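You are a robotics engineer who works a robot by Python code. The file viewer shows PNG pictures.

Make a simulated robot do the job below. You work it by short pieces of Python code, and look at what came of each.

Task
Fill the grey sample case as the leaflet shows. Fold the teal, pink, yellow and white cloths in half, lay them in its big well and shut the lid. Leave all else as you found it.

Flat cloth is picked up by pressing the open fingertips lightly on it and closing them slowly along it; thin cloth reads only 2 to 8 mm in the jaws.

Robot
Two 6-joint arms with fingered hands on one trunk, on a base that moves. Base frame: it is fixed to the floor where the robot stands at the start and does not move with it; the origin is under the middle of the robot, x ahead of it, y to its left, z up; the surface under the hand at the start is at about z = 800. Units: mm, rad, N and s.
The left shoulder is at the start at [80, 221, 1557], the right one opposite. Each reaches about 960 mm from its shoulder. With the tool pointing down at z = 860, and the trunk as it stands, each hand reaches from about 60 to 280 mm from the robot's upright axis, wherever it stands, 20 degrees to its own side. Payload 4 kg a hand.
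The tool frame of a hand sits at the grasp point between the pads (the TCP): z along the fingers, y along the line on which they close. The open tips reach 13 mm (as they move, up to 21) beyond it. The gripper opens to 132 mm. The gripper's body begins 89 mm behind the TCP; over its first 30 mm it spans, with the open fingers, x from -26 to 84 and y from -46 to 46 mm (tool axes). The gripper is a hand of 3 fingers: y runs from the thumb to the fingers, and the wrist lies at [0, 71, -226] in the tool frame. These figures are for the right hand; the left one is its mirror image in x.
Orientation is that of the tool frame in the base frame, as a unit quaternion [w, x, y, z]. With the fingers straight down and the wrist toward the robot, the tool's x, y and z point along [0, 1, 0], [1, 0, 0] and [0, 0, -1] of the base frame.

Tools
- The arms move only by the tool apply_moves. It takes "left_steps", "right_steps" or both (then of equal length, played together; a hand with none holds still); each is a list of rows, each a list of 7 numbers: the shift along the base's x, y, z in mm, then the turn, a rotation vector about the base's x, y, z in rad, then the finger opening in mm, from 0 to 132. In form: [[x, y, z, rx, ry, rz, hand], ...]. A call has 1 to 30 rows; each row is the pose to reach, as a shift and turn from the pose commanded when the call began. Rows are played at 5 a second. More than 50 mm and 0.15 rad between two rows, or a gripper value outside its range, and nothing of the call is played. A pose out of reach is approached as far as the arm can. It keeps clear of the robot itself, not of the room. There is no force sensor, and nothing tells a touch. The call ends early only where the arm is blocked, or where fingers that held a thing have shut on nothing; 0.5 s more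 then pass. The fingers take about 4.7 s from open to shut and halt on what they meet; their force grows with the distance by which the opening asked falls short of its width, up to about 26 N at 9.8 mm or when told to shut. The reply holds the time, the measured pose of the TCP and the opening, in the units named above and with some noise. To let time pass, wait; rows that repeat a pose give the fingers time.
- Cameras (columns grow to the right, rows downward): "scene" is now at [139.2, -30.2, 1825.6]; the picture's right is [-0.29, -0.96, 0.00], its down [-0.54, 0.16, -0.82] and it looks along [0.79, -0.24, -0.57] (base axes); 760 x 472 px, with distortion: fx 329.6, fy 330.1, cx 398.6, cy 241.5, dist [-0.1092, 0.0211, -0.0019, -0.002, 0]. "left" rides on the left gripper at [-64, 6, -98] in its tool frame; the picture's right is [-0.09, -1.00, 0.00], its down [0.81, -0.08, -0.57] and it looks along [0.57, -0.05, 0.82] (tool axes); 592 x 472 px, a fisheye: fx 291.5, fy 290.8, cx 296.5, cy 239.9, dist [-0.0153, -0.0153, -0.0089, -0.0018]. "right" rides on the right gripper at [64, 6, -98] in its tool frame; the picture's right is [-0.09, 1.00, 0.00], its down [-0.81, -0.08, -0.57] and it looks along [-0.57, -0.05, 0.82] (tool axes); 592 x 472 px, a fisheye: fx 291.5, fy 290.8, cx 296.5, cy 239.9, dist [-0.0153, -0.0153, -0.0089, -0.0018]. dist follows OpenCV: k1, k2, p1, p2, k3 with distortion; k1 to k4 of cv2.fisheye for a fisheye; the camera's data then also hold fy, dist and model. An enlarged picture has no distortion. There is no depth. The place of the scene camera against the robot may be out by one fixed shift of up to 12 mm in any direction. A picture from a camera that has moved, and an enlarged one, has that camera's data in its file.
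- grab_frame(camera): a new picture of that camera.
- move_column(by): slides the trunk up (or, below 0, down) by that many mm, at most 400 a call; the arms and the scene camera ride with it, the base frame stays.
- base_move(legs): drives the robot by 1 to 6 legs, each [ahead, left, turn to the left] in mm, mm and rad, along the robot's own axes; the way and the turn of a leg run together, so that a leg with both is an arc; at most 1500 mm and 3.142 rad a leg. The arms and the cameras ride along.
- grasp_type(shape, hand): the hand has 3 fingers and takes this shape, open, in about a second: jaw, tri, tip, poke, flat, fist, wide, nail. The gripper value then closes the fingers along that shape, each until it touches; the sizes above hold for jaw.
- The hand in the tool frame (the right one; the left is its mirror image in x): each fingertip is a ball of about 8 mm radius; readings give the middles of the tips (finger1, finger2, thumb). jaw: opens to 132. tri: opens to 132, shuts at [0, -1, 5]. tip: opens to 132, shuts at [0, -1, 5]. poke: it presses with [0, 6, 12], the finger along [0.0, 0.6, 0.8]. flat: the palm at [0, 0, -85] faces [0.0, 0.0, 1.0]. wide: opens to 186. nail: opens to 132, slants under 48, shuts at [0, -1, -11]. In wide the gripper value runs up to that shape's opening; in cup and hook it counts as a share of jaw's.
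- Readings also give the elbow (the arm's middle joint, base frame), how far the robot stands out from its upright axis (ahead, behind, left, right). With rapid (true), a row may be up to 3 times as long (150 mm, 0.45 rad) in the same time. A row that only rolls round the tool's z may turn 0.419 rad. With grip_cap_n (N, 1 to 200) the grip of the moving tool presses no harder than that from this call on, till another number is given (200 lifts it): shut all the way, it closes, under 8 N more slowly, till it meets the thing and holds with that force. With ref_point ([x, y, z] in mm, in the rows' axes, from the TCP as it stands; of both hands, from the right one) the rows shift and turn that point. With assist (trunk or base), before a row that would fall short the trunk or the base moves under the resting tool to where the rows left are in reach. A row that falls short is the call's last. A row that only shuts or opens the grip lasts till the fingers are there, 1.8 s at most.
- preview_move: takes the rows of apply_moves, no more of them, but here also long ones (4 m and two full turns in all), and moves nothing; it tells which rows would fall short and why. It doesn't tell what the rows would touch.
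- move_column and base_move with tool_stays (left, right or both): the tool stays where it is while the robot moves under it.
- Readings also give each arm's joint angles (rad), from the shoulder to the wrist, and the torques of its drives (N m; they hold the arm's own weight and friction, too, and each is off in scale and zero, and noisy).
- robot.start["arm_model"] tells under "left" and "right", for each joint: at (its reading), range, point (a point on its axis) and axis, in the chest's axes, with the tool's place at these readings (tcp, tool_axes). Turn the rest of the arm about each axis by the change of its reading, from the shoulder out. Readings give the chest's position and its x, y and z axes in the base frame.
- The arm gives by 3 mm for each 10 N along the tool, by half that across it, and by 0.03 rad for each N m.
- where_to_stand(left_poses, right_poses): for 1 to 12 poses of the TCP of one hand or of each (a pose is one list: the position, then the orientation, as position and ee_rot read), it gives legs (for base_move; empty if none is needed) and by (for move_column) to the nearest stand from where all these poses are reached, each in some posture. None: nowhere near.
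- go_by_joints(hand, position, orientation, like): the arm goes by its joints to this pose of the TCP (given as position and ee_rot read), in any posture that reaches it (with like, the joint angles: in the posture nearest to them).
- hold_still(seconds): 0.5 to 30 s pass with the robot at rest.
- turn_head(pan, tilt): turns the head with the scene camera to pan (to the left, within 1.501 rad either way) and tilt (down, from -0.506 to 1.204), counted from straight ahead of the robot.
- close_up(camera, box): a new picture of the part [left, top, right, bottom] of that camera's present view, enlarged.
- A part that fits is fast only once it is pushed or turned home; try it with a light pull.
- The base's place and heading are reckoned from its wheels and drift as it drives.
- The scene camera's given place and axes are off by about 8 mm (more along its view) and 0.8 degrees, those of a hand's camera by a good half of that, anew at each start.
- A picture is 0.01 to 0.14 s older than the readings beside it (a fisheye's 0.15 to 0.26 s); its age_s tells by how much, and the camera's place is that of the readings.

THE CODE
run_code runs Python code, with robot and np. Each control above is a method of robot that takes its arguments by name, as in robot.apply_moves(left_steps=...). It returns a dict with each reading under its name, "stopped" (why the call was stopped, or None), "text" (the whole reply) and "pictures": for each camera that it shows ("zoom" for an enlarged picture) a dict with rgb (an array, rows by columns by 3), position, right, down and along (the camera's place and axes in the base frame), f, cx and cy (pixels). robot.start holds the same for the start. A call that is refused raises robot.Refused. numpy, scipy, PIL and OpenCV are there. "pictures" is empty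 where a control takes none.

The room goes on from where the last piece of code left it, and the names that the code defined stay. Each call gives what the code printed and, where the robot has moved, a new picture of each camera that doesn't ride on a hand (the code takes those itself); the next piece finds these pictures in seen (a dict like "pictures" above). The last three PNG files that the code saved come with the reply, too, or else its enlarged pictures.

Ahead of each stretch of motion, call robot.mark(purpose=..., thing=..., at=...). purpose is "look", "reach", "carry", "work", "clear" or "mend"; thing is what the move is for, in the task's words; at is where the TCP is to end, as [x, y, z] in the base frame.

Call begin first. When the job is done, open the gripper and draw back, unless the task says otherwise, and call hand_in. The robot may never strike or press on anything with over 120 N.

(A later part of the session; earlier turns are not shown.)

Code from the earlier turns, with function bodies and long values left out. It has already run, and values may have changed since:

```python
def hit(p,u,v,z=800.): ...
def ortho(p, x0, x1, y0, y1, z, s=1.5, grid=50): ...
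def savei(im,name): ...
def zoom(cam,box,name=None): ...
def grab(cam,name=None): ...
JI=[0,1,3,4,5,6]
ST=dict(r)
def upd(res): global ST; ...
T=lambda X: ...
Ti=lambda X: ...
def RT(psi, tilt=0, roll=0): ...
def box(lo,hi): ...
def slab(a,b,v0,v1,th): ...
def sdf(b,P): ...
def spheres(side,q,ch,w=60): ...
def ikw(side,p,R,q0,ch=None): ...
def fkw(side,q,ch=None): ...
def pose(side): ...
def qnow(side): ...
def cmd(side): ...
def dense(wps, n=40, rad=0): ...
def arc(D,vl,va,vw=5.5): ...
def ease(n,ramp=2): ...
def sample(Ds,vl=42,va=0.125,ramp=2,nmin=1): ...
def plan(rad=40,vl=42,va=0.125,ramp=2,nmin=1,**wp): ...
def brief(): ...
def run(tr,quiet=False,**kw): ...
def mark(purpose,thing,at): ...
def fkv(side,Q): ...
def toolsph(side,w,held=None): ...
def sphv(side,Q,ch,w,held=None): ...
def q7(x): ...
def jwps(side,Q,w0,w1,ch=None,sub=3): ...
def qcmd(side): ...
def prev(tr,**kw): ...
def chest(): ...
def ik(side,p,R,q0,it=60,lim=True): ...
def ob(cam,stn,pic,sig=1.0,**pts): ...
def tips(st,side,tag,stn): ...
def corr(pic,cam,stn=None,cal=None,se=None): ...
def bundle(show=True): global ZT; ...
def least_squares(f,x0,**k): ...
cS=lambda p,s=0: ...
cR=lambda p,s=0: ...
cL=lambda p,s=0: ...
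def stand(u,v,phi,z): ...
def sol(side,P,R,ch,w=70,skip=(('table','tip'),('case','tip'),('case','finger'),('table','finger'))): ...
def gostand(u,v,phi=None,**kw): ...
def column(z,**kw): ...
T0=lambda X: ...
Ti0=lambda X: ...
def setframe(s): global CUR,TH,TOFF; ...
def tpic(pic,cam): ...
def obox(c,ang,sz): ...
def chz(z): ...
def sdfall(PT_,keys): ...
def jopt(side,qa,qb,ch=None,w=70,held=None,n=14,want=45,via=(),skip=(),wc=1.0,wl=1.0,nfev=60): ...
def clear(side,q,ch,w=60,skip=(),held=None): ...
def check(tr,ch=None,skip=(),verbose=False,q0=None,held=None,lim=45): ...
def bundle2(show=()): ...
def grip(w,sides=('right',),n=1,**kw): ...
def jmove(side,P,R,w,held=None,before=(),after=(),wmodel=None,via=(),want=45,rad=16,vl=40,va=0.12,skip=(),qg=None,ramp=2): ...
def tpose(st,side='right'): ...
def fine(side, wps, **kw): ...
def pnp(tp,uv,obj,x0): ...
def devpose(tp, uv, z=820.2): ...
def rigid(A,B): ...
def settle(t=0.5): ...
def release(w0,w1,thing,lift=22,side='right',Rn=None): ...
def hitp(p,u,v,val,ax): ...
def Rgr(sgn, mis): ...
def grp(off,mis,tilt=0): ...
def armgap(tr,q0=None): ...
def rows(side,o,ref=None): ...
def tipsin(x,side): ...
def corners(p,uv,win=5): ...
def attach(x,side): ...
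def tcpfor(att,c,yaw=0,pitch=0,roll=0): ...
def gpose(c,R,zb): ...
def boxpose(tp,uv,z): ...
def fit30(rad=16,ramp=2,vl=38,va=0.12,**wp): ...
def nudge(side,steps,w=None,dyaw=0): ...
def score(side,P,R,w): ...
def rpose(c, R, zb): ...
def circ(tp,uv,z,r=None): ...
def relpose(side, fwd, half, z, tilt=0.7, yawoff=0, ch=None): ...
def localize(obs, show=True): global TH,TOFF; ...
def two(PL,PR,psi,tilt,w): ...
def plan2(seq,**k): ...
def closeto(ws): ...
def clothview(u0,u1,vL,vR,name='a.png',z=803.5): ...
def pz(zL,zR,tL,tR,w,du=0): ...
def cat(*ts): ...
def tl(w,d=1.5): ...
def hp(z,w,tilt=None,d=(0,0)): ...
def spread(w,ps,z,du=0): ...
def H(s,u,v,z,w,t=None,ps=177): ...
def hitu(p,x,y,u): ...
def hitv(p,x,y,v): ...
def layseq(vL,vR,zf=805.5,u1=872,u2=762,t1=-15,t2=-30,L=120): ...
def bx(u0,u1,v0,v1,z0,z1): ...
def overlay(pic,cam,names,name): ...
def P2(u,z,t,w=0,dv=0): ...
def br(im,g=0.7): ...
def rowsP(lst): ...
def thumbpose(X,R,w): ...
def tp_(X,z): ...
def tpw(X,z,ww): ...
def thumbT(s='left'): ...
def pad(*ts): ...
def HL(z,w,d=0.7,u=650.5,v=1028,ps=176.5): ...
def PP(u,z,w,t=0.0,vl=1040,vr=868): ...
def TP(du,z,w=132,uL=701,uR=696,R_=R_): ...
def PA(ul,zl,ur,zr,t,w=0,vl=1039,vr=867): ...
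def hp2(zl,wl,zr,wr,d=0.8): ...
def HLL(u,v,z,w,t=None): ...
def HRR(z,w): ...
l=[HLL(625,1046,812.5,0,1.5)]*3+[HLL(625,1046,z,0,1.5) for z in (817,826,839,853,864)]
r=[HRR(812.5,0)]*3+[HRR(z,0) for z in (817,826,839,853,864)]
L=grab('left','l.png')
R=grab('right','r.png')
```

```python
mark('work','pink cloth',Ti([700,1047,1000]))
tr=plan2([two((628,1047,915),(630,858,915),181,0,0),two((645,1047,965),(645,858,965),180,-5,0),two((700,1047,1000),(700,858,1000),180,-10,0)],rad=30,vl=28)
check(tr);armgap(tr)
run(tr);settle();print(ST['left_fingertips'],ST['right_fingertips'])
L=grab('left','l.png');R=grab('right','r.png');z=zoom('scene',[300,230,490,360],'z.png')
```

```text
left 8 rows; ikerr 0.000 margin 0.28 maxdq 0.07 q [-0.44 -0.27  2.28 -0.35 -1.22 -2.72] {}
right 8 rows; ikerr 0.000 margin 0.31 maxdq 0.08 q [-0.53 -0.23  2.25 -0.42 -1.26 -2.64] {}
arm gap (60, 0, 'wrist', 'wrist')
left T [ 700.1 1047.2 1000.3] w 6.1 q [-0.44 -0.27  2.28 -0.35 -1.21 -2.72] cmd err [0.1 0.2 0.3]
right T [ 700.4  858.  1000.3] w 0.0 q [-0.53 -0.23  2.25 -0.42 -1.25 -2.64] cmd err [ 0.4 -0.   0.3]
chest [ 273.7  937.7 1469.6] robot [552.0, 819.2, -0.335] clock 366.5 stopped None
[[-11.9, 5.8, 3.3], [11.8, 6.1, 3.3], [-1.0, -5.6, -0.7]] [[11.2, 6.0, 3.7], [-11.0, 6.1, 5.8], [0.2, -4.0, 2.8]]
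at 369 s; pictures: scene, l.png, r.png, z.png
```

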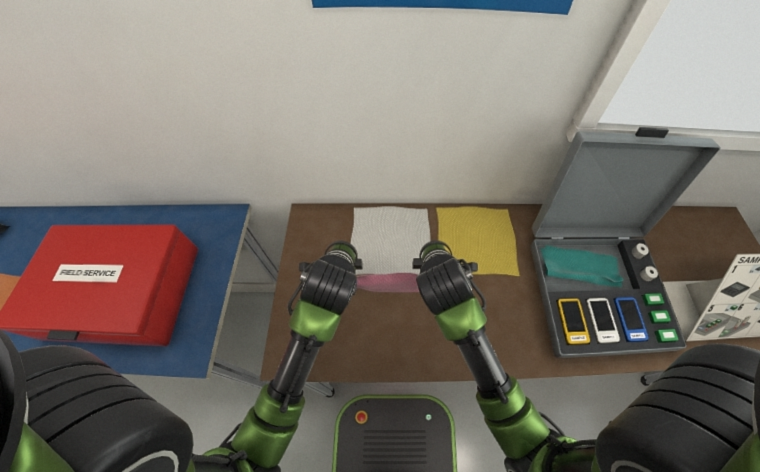

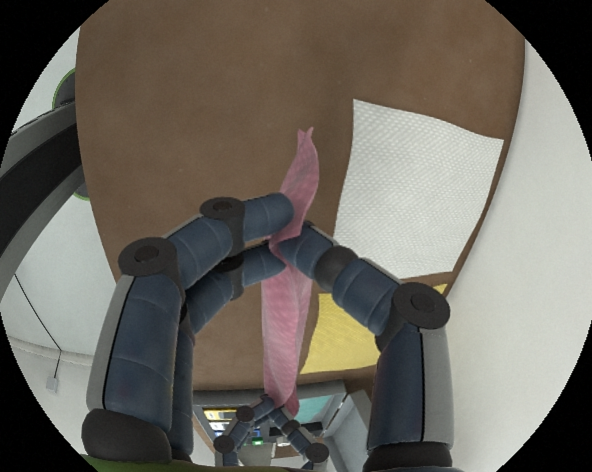

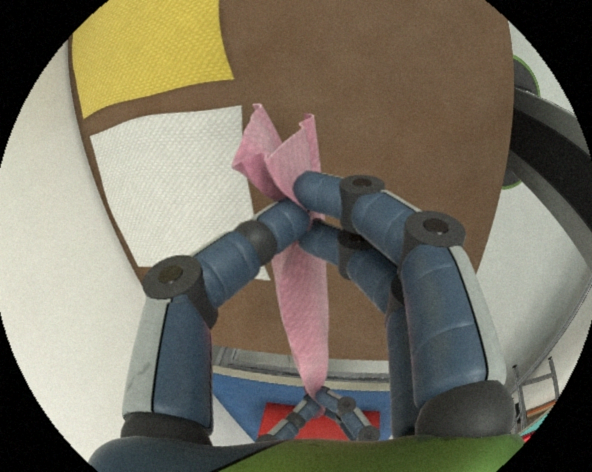

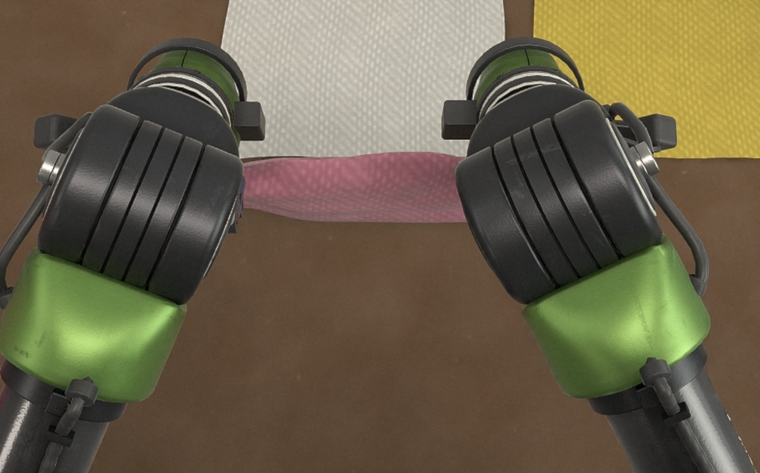

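```python
zt=tpic(z,'scene');Lt=tpic(L,'left');Rt=tpic(R,'right')
for x,y in ((250,210),(310,220),(400,222),(460,222)): print((x,y),[hitu(zt,x,y,u).round(0) for u in (690,700,710)])
for x,y in ((301,128),(312,127),(262,290)): print('L',[hit(Lt,x,y,zz).round(0) for zz in (870,885,900)])
for x,y in ((257,104),(311,115),(328,300)): print('R',[hit(Rt,x,y,zz).round(0) for zz in (870,885,900)])
mark('carry','pink cloth',Ti([693,444,1000]))
gostand(265,338,0);settle()
S=grab('scene');L=grab('left','l.png');R=grab('right','r.png')
overlay(S,'scene',['wFL','wFR','wBL','wBR','yFL','yBL','yFR','LTL','LBR','tabBR','lidTL','latL','latR'],'s2.png')
```

```text
(250, 210) [array([ 690., 1028.,  957.]), array([ 700., 1031.,  933.]), array([ 710., 1034.,  909.])]
(310, 220) [array([690., 987., 939.]), array([700., 989., 914.]), array([710., 991., 890.])]
(400, 222) [array([690., 924., 936.]), array([700., 924., 911.]), array([710., 924., 886.])]
(460, 222) [array([690., 882., 936.]), array([700., 881., 911.]), array([710., 879., 886.])]
L [array([ 729., 1063.,  870.]), array([ 726., 1066.,  885.]), array([ 723., 1070.,  900.])]
L [array([ 738., 1064.,  870.]), array([ 734., 1068.,  885.]), array([ 731., 1071.,  900.])]
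L [array([705., 888., 870.]), array([703., 903., 885.]), array([702., 918., 900.])]
R [array([752., 827., 870.]), array([748., 825., 885.]), array([743., 823., 900.])]
R [array([710., 840., 870.]), array([708., 837., 885.]), array([706., 834., 900.])]
R [array([ 703., 1045.,  870.]), array([ 702., 1028.,  885.]), array([ 700., 1012.,  900.])]
leg [  -4.79 -600.61] 0.007722850182572849
left T [699.6 445.  999.7] w 6.1 q [-0.44 -0.27  2.28 -0.36 -1.21 -2.72] cmd err 
right T [ 699.7  255.8 1000.3] w 0.0 q [-0.53 -0.23  2.25 -0.42 -1.25 -2.64] cmd err 
chest [ 273.3  336.1 1469.6] robot [356.3, 244.9, -0.331] clock 372.4 stopped None
at 374 s; pictures: scene, l.png, r.png, s2.png
```

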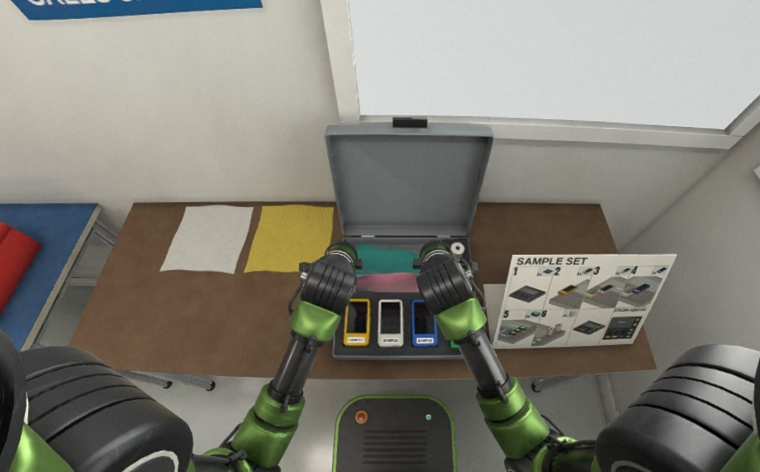

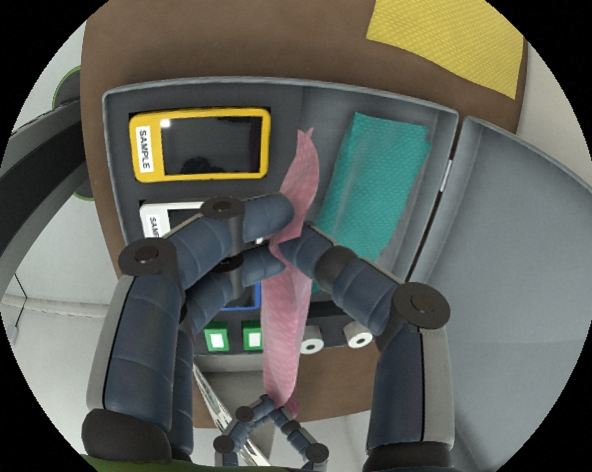

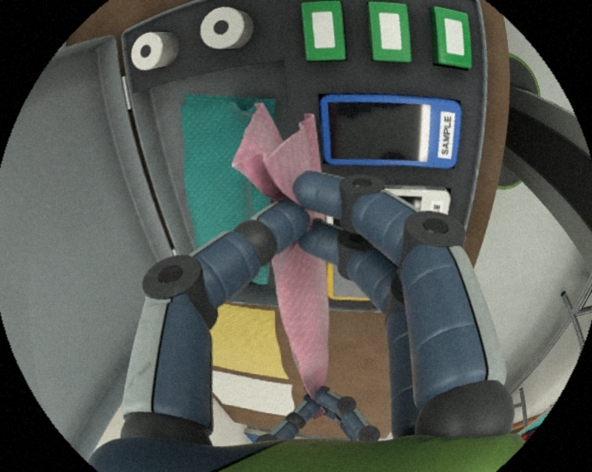

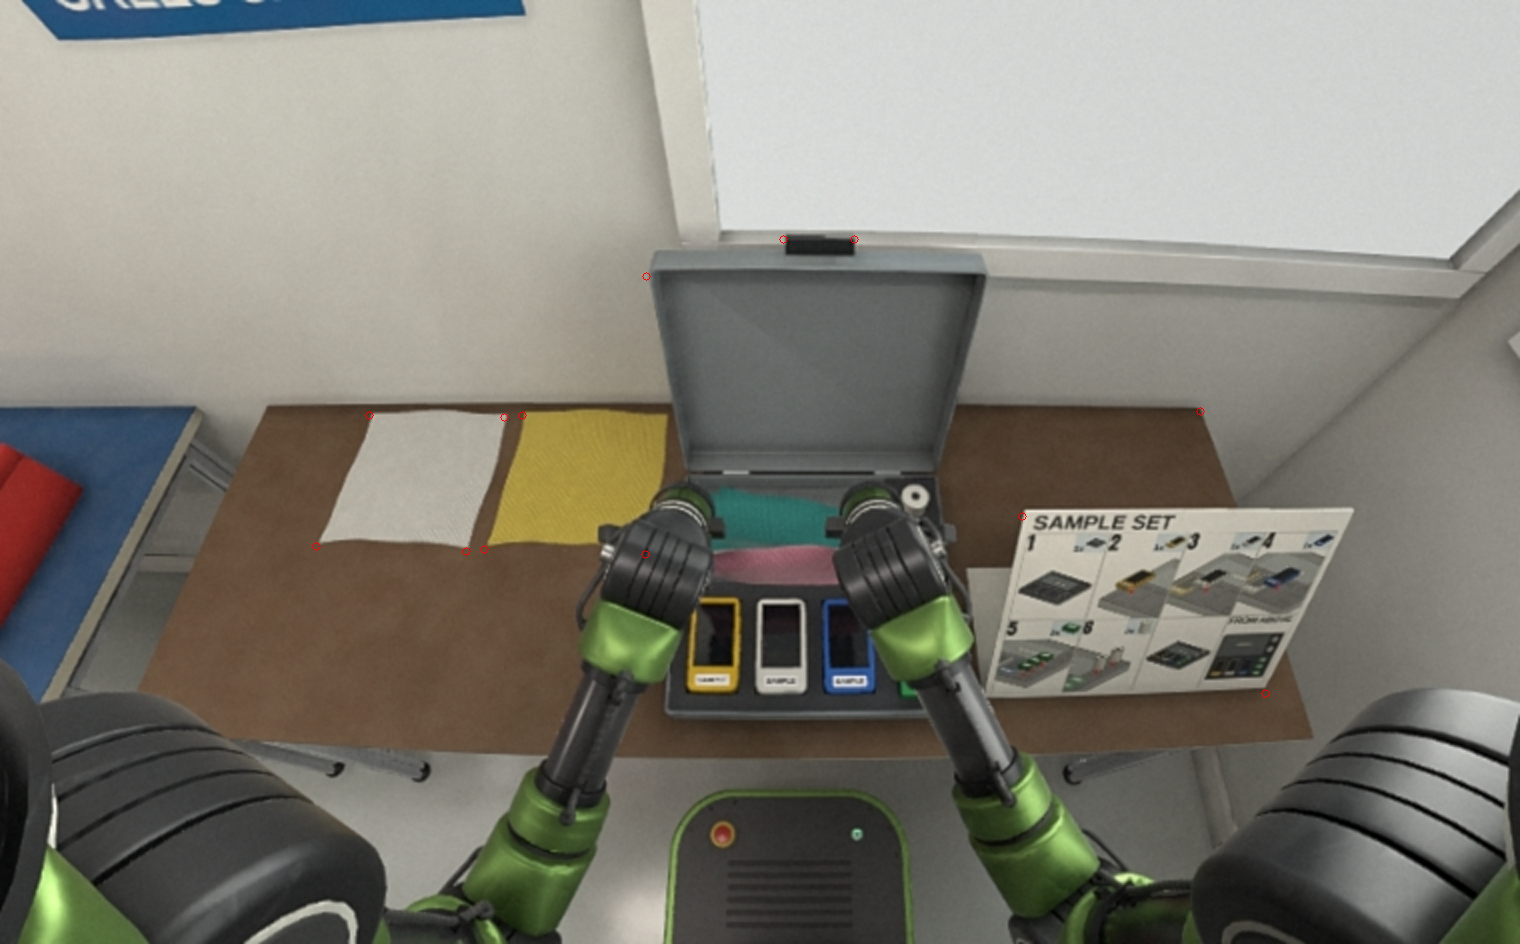

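```python
localize([(L,'left','yFR',366,39),(L,'left','d1BL',271.5,107.5),(L,'left','d1FL',127,114),(R,'right','wellFR',285,61),(R,'right','d3BR',320,92.5),(R,'right','d3FR',463,99),
          (S,'scene','wFL',160,271),(S,'scene','yFL',244,272),(S,'scene','LTL',512,254.5)])
brief()
savei(br(np.hstack([ortho(tpic(L,'left'),540,910,340,520,836,s=2.5,grid=20),ortho(tpic(R,'right'),540,910,100,350,836,s=2.5,grid=20)])),'a.png')
```

```text
shift [-7.2  5.7] deg 0.04 base [264.3 337.4] phi -0.26
[[1.4, 0.9], [1.7, -0.4], [-2.0, -1.9], [-0.0, 0.7], [-1.4, -1.4], [-3.5, -1.2], [-0.1, 0.7], [0.9, 0.6], [1.4, 1.6]]
left T [692.5 449.3 999.8] w 6.1 q [-0.44 -0.27  2.28 -0.36 -1.21 -2.72] cmd err 
right T [ 692.5  260.2 1000.2] w 0.0 q [-0.53 -0.23  2.25 -0.42 -1.25 -2.64] cmd err 
chest [ 266.   340.3 1469.6] robot [356.3, 244.8, -0.331] clock 373.1 stopped None
at 374 s; pictures: a.png
```

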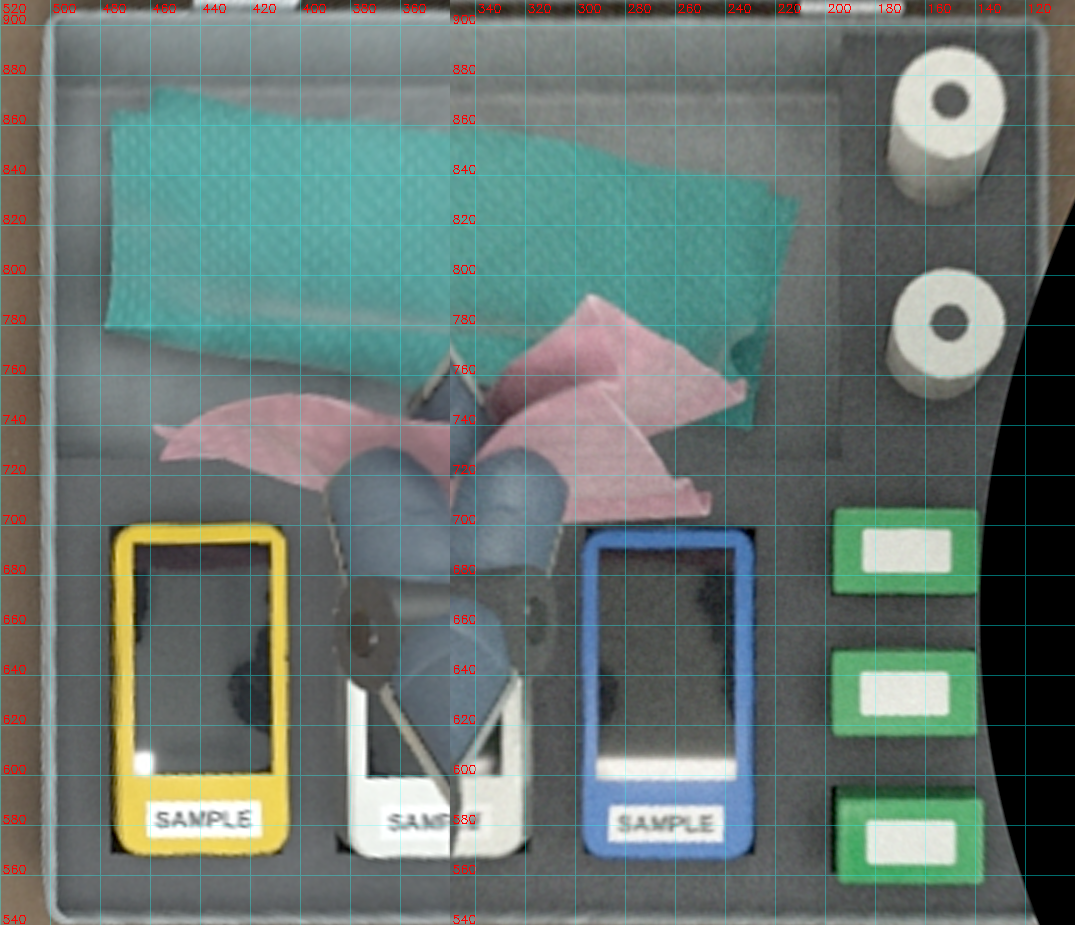

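```python
mark('carry','pink cloth',Ti([760,446,832]))
vL,vR=446,257
t1=plan2([P2(820,988,-13),P2(874,962,-15),P2(879,940,-15)],rad=30,vl=30)
run(t1,quiet=True)
tr=plan2([P2(856,924,-14),P2(798,859,-9),P2(779,837,-7),P2(760,832,-6)],rad=16,vl=17)
check(tr,lim=15)
run(tr);settle()
L=grab('left');R=grab('right');savei(br(L['rgb']),'l.png');savei(br(R['rgb']),'r.png');z=zoom('scene',[315,200,485,320],'z.png')
```

```text
left 12 rows; ikerr 0.000 margin 0.22 maxdq 0.03 q [-0.34 -0.11  1.67 -0.34 -0.82 -2.66] {'cnear': (7, 'tip', 11)}
right 12 rows; ikerr 0.000 margin 0.28 maxdq 0.03 q [-0.41 -0.08  1.64 -0.39 -0.84 -2.58] {'cnear': (7, 'tip', 11)}
left T [760.  446.1 832.2] w 6.1 q [-0.35 -0.11  1.66 -0.35 -0.81 -2.66] cmd err [0.  0.1 0.2]
right T [760.3 256.6 831.8] w 0.0 q [-0.41 -0.08  1.64 -0.4  -0.83 -2.57] cmd err [ 0.3 -0.4 -0.2]
chest [ 267.   340.  1469.6] robot [356.3, 244.8, -0.331] clock 380.1 stopped None
at 382 s; pictures: scene, l.png, r.png, z.png
```

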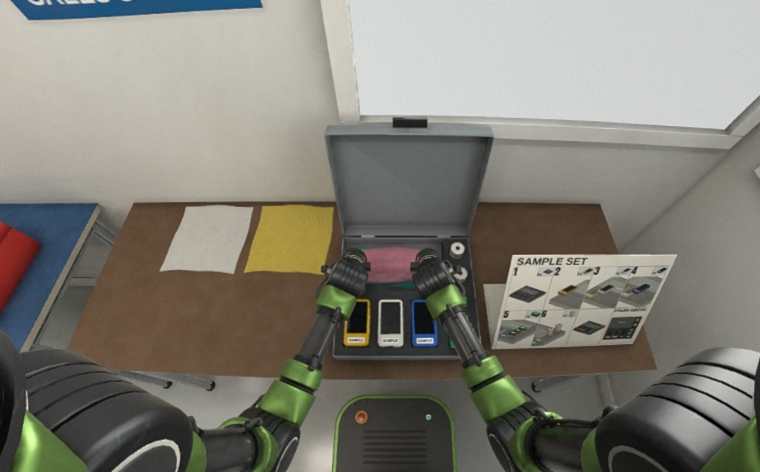

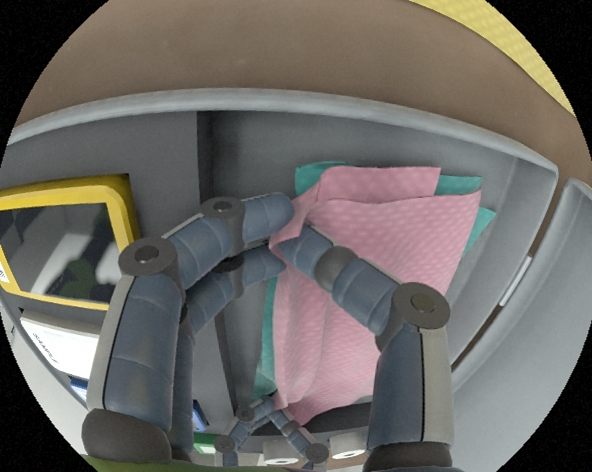

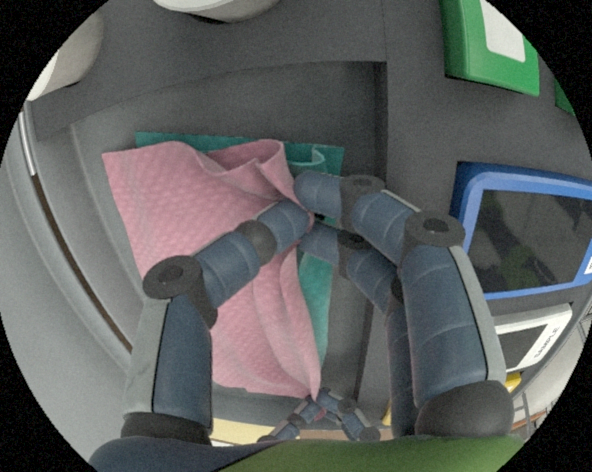

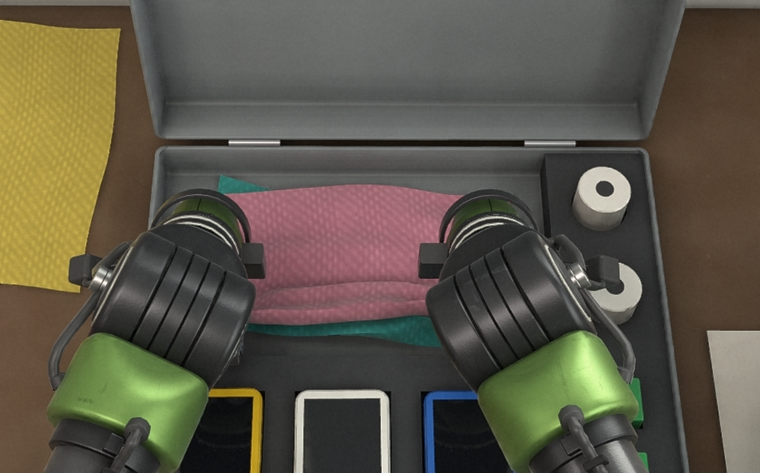

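```python
mark('clear','pink cloth',Ti([730,424,935]))
def P3(u,z,t,w,vl,vr): return two((u,vl,z),(u,vr,z),180,t,w)
tr=rowsP([P2(763,832,-6,14),P2(765,832,-6,22),P2(765,833,-6,24),P2(759,838,-6,24),P2(750,846,-6,24),P2(742,856,-6,24),P2(736,872,-5,28),P3(732,894,-4,33,442,258),P3(730,918,-3,38,431,260),P3(730,935,-2,40,424,261)])
check(tr,lim=15);armgap(tr)
run(tr);settle()
L=grab('left');R=grab('right');z=zoom('scene',[315,200,485,320],'z.png');savei(br(L['rgb']),'l.png')
savei(br(np.hstack([ortho(tpic(L,'left'),715,910,340,510,815,s=3,grid=20),ortho(tpic(R,'right'),715,910,180,350,815,s=3,grid=20)])),'a.png')
```

```text
left 10 rows; ikerr 0.000 margin 0.29 maxdq 0.10 q [-0.42 -0.11  1.98 -0.3  -1.2  -2.71] {'cnear': (-2, 'tip', 4), 'table': (14, 'tip', 0), 'yelP': (14, 'tip', 4)}
right 10 rows; ikerr 0.000 margin 0.30 maxdq 0.09 q [-0.44 -0.1   1.98 -0.31 -1.21 -2.7 ] {'cnear': (-2, 'tip', 4), 'table': (14, 'tip', 0)}
arm gap (35, 9, 'wrist', 'wrist')
left T [729.7 423.6 934.6] w 38.9 q [-0.42 -0.11  1.98 -0.3  -1.2  -2.71] cmd err [-0.3 -0.4 -0.4]
right T [729.5 260.8 935.4] w 38.9 q [-0.44 -0.1   1.98 -0.31 -1.21 -2.69] cmd err [-0.5 -0.2  0.4]
chest [ 266.8  340.  1469.6] robot [356.3, 244.8, -0.331] clock 384.4 stopped None
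at 385 s; pictures: scene, z.png, l.png, a.png
```

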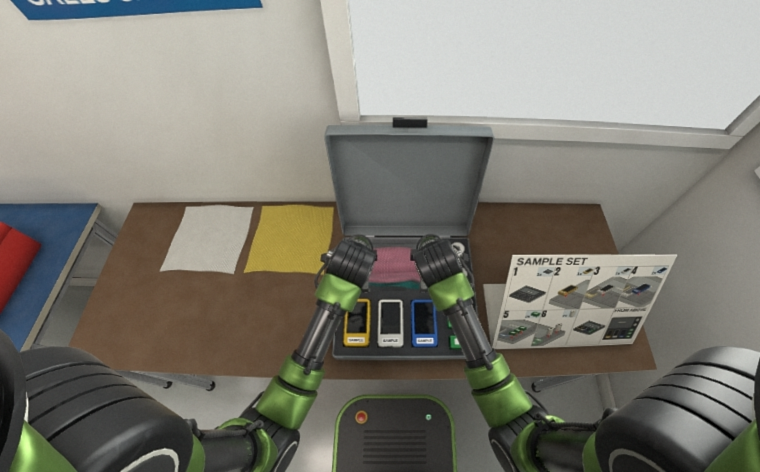

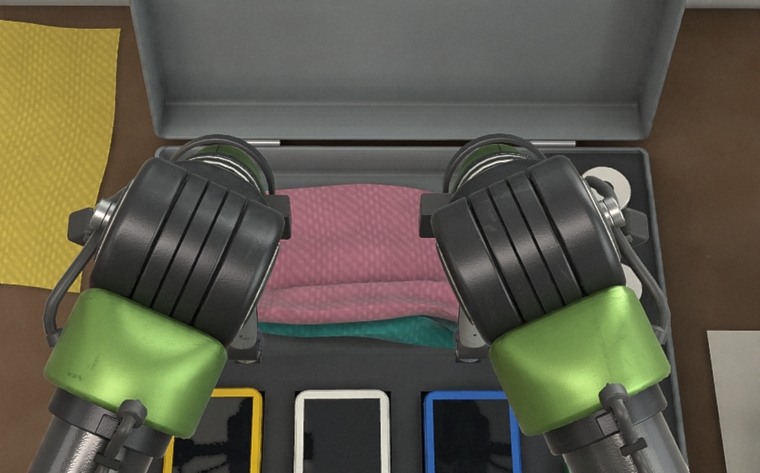

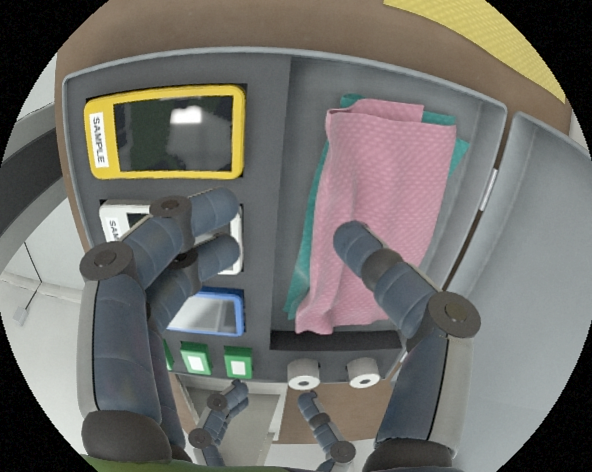

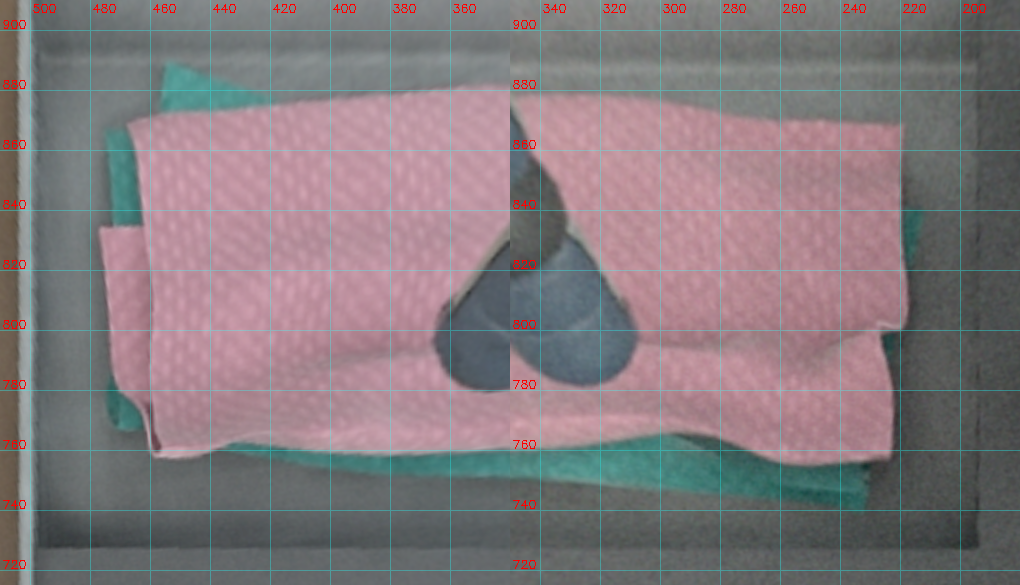

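```python
a=zoom('left',[310,70,490,200]);savei(br(a['rgb']),'zl.png');b=zoom('left',[270,260,440,360]);savei(br(b['rgb']),'zl2.png')
c=zoom('right',[160,250,340,360]);savei(br(c['rgb']),'zr2.png')
```

```text
at 385 s; pictures: zl.png, zl2.png, zr2.png
```

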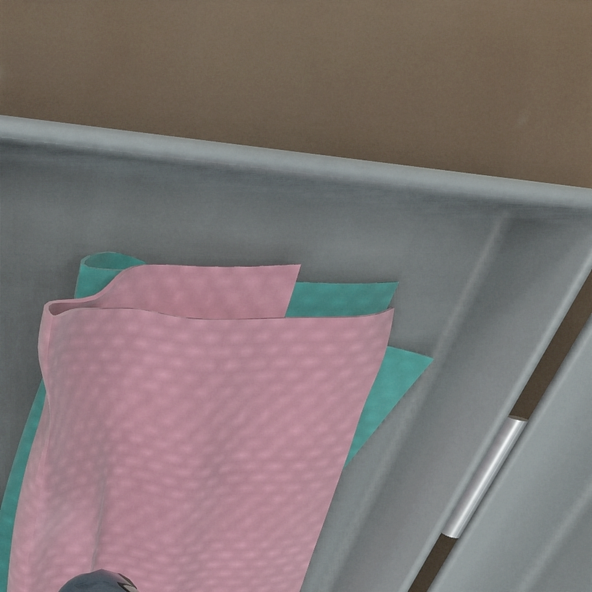

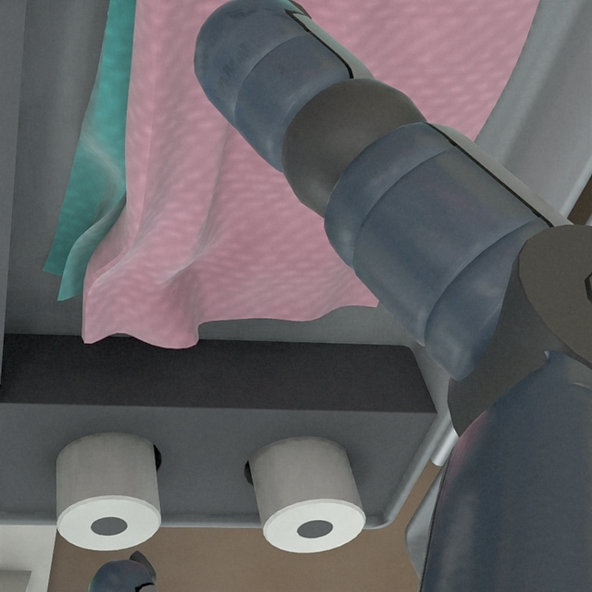

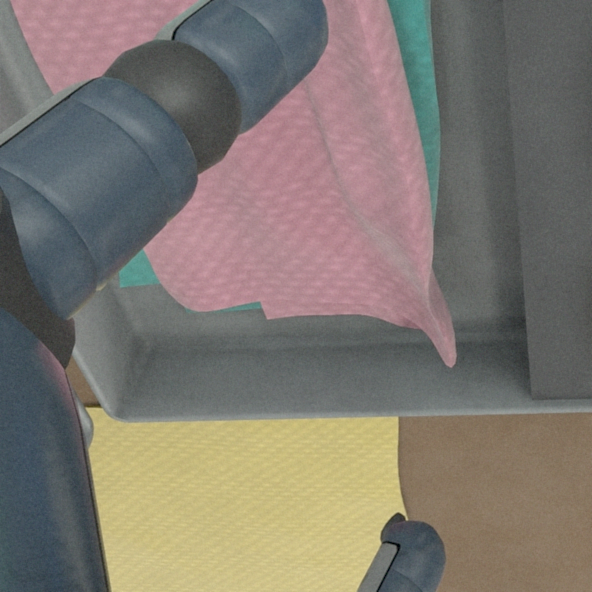

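```python
d=zoom('right',[130,70,330,200]);savei(br(d['rgb']),'zr.png')
```

```text
at 385 s; pictures: zr.png
```

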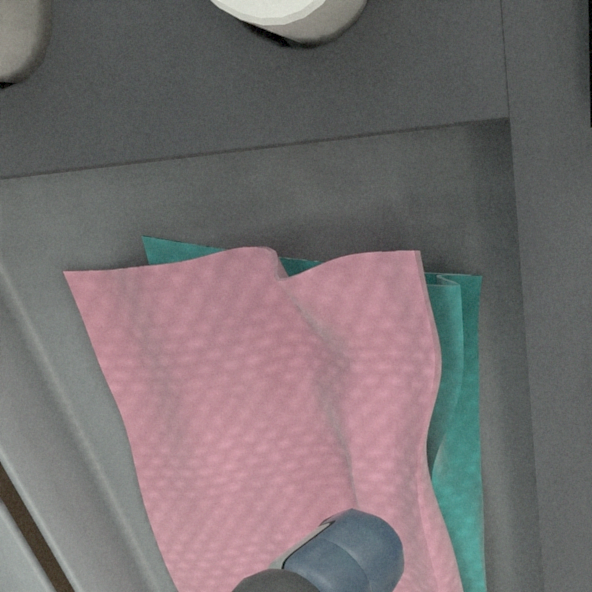

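```python
mark('reach','yellow cloth',Ti([735,769,935]))
gostand(270,683,0);settle()
S=grab('scene');L=grab('left','l.png');R=grab('right','r.png')
overlay(S,'scene',['wFL','wFR','wBL','wBR','yFL','yBL','yFR','LTL','LBR','tabBR','lidTL','latL','latR'],'s2.png')
```

```text
leg [  4.93 345.69] 0.004461447835123533
left T [736. 763. 935.] w 38.9 q [-0.42 -0.11  1.98 -0.3  -1.2  -2.71] cmd err 
right T [735.8 600.1 934.9] w 38.9 q [-0.43 -0.1   1.98 -0.31 -1.21 -2.69] cmd err 
chest [ 272.8  678.4 1469.6] robot [475.5, 568.1, -0.328] clock 387.4 stopped None
at 388 s; pictures: scene, l.png, r.png, s2.png
```

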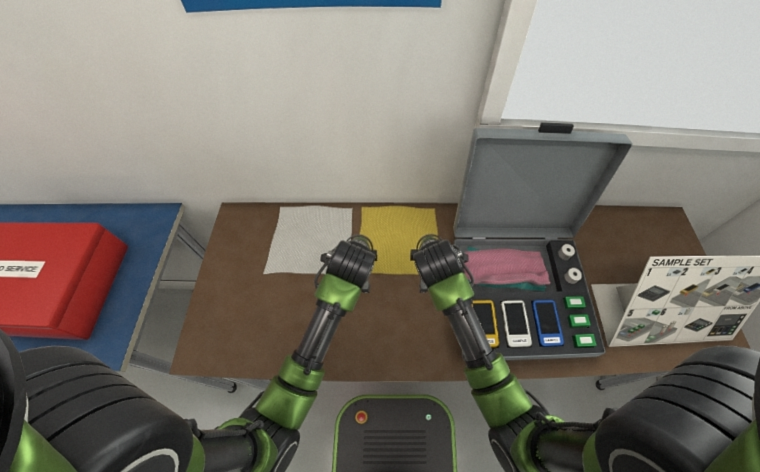

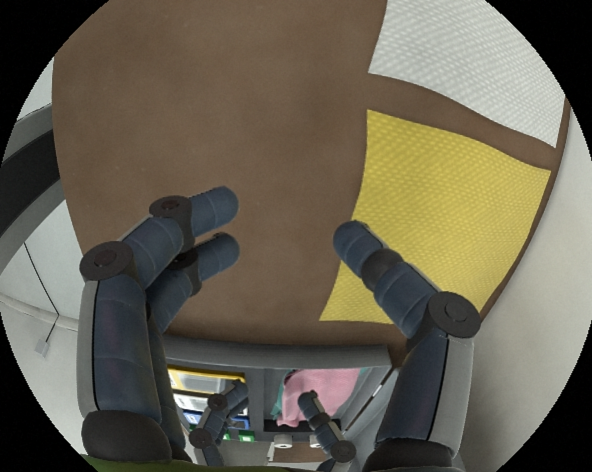

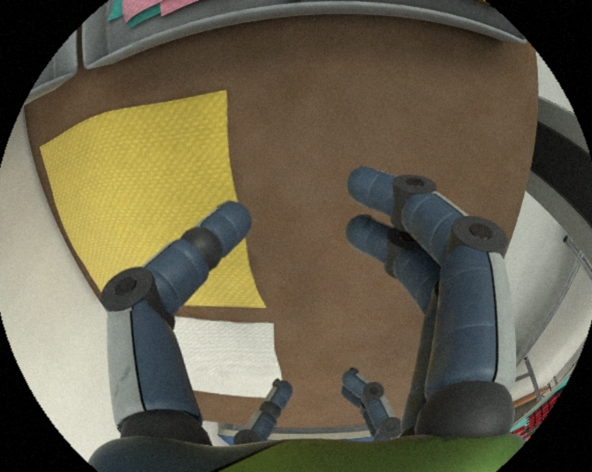

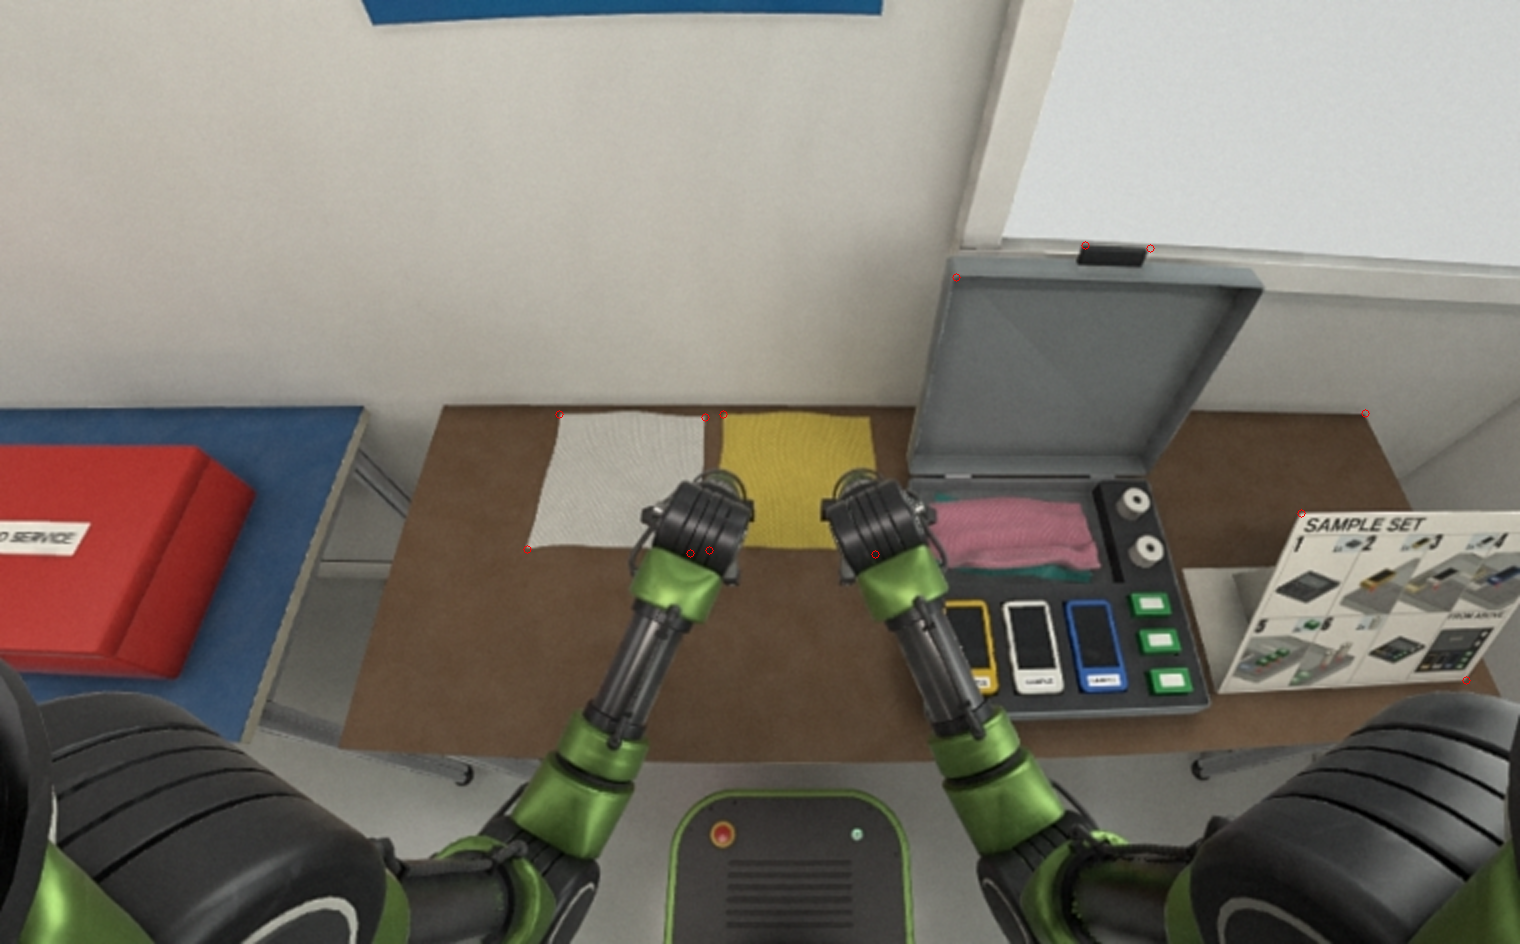

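```python
localize([(L,'left','yFL',367,109),(L,'left','wFR',368.5,73),(L,'left','yFR',319,321),(L,'left','yBL',551,170),(R,'right','yFR',226.5,90),(R,'right','yFL',266,308),(S,'scene','wFL',264,273.5),(S,'scene','LTL',651,257)])
brief()
savei(np.hstack([ortho(tpic(L,'left'),770,1070,670,830,804.5,s=3,grid=20),ortho(tpic(R,'right'),770,1070,480,680,804.5,s=3,grid=20)]),'a.png')
ch=chest()
for s,v,ps in (('left',768,179),('left',768,183),('right',606,179),('right',606,176),('right',600,176),('right',610,176)):
    r=sol(s,(910,v,813),RT(ps,1),ch,w=40);print(s,v,ps,None if r is None else (round(float(r[1]),2),r[0][JI].round(2),r[2][:3]))
```

```text
shift [-0.8 -0.9] deg -0.14 base [272.7 681.3] phi 0.05
[[-0.3, 0.1], [0.4, 1.5], [1.9, 1.0], [-1.8, 1.2], [0.1, 0.7], [-1.1, -5.0], [1.6, -1.1], [-0.5, -1.3]]
left T [734.7 766.  934.8] w 38.9 q [-0.42 -0.11  1.98 -0.3  -1.2  -2.71] cmd err 
right T [735.  603.  935.2] w 38.9 q [-0.43 -0.1   1.98 -0.31 -1.21 -2.69] cmd err 
chest [ 271.8  681.3 1469.6] robot [475.6, 568.4, -0.328] clock 387.9 stopped None
left 768 179 (0.22, array([-0.26,  0.4 ,  1.  , -0.23, -0.74, -2.78]), [(75, 'table', 'palm'), (100, 'wall', 'finger'), (215, 'lidL', 'wrist')])
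left 768 183 (0.33, array([-0.27,  0.4 ,  0.99, -0.3 , -0.76, -2.67]), [(75, 'table', 'palm'), (100, 'wall', 'finger'), (210, 'lidL', 'wrist')])
right 606 179 (0.31, array([-0.29,  0.41,  0.98, -0.28, -0.75, -2.69]), [(9, 'lidL', 'cam'), (35, 'lid', 'cam'), (56, 'cfar', 'cam')])
right 606 176 (0.39, array([-0.3 ,  0.41,  0.97, -0.33, -0.77, -2.61]), [(10, 'lidL', 'cam'), (38, 'lid', 'cam'), (56, 'cleft', 'cam')])
right 600 176 (0.38, array([-0.28,  0.41,  0.98, -0.32, -0.77, -2.63]), [(4, 'lidL', 'cam'), (35, 'lid', 'cam'), (54, 'cfar', 'cam')])
right 610 176 (0.4, array([-0.3 ,  0.42,  0.96, -0.34, -0.77, -2.6 ]), [(14, 'lidL', 'cam'), (40, 'lid', 'cam'), (58, 'cfar', 'cam')])
at 388 s; pictures: a.png
```

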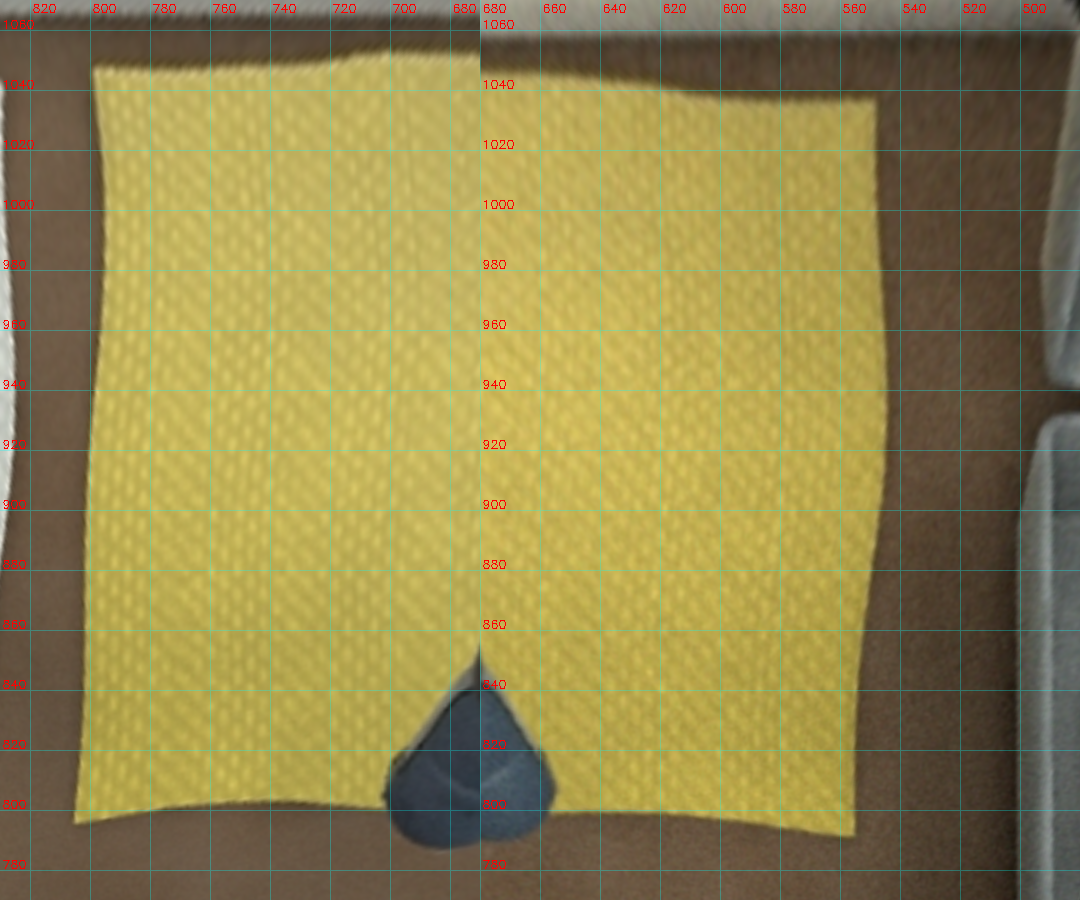

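```python
HP={'left':[911.4,767.0,179.5],'right':[906.8,603.0,178.0]}
mark('reach','yellow cloth',Ti([911,767,813]))
tr=plan(rad=40,vl=34,**{s:[(Ti([HP[s][0]-25,HP[s][1]+(2 if s=='right' else 0),905]),RT(HP[s][2],0),42),(Ti([HP[s][0],HP[s][1],865]),RT(HP[s][2],0.8),42),(Ti([HP[s][0],HP[s][1],840]),RT(HP[s][2],0.8),42)] for s in HP})
check(tr,lim=30);armgap(tr)
run(tr);settle()
L=grab('left');R=grab('right','r.png')
savei(np.hstack([ortho(tpic(L,'left'),770,1070,670,830,804.5,s=3,grid=20),ortho(tpic(R,'right'),770,1070,480,680,804.5,s=3,grid=20)]),'a.png')
```

```text
left 9 rows; ikerr 0.000 margin 0.18 maxdq 0.16 q [-0.27  0.38  1.11 -0.22 -0.83 -2.79] {'table': (23, 'tip', 8)}
right 9 rows; ikerr 0.000 margin 0.25 maxdq 0.15 q [-0.29  0.37  1.12 -0.27 -0.85 -2.71] {'table': (23, 'tip', 8), 'lidL': (9, 'cam', 7)}
arm gap (32, 4, 'wrist', 'wrist')
left T [911.9 766.3 839.6] w 40.3 q [-0.27  0.38  1.11 -0.23 -0.83 -2.78] cmd err [ 0.5 -0.7 -0.4]
right T [907.4 602.8 839.7] w 40.7 q [-0.29  0.36  1.13 -0.27 -0.84 -2.71] cmd err [ 0.6 -0.2 -0.3]
chest [ 273.9  681.  1469.6] robot [475.6, 568.3, -0.328] clock 390.2 stopped None
at 391 s; pictures: scene, r.png, a.png
```

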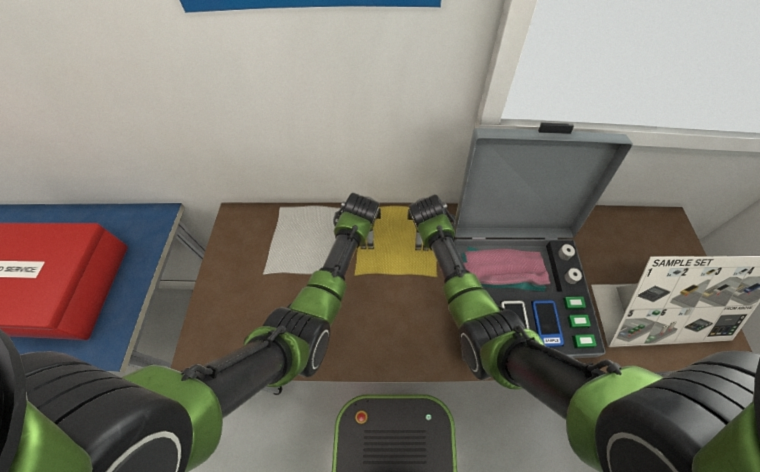

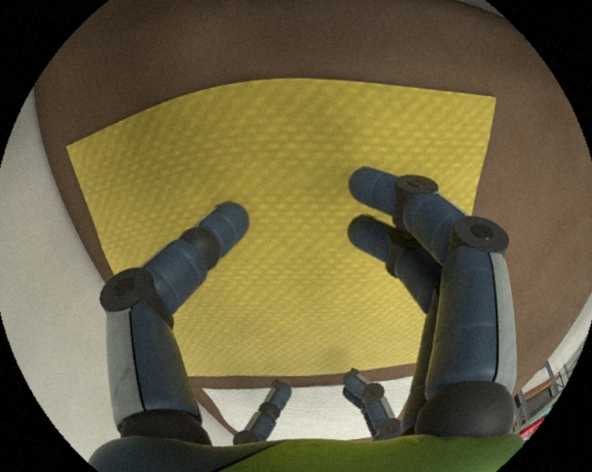

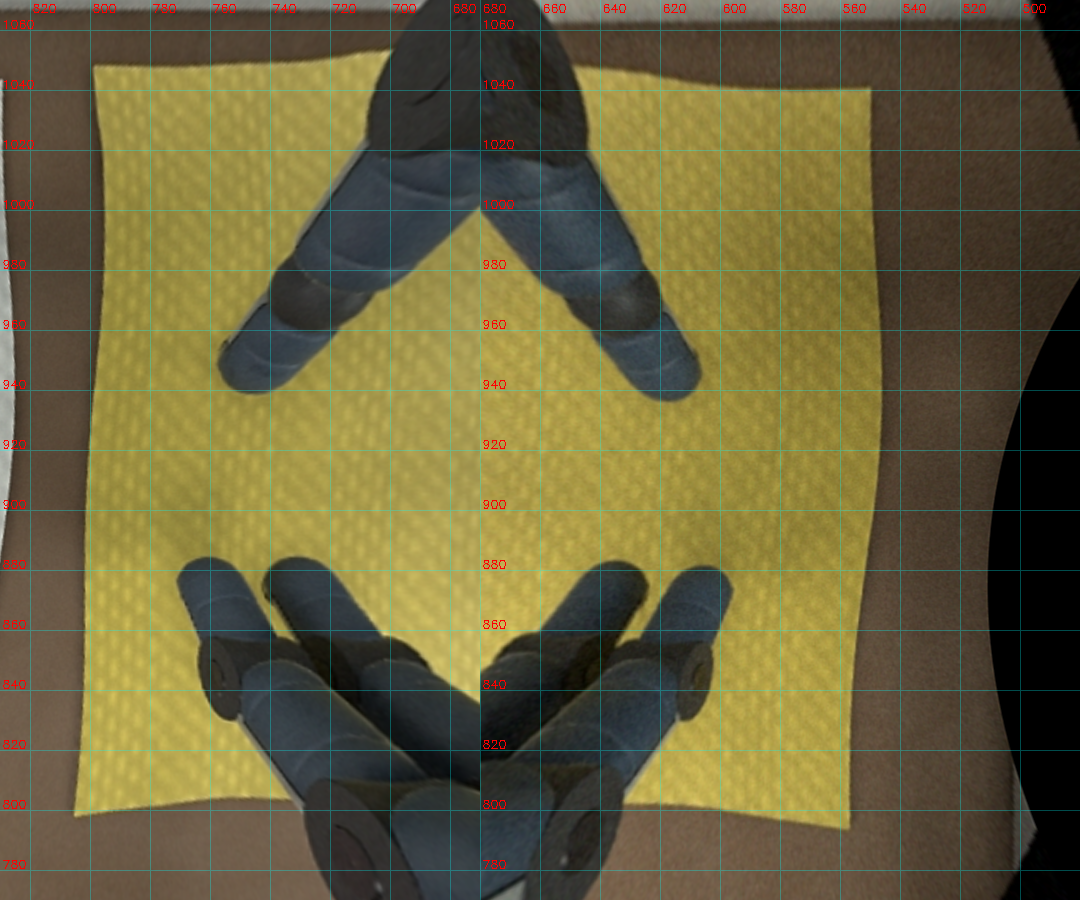

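```python
HP={'left':[912.3,767.0,179.5],'right':[908.2,603.5,178.0]}
tr=cat(hp(829,42,0.8),hp(819,42,0.8),hp(814,42,0.8),hp(812.6,42,0.8))
run(tr);print(ST['left_fingertips'],ST['right_fingertips'])
```

```text
left T [913.1 766.5 815.2] w 41.0 q [-0.27  0.4   0.99 -0.25 -0.74 -2.75] cmd err [ 0.8 -0.5  2.6]
right T [908.5 603.1 814.6] w 41.4 q [-0.29  0.4   1.   -0.3  -0.76 -2.67] cmd err [ 0.3 -0.4  2. ]
chest [ 272.1  681.1 1469.7] robot [475.6, 568.3, -0.328] clock 392.0 stopped None
[[-12.3, 29.4, 5.0], [12.3, 29.7, 5.1], [0.6, -29.0, 3.9]] [[12.4, 29.3, 5.1], [-12.8, 29.0, 5.2], [0.3, -29.9, 3.9]]
at 392 s; pictures: scene
```

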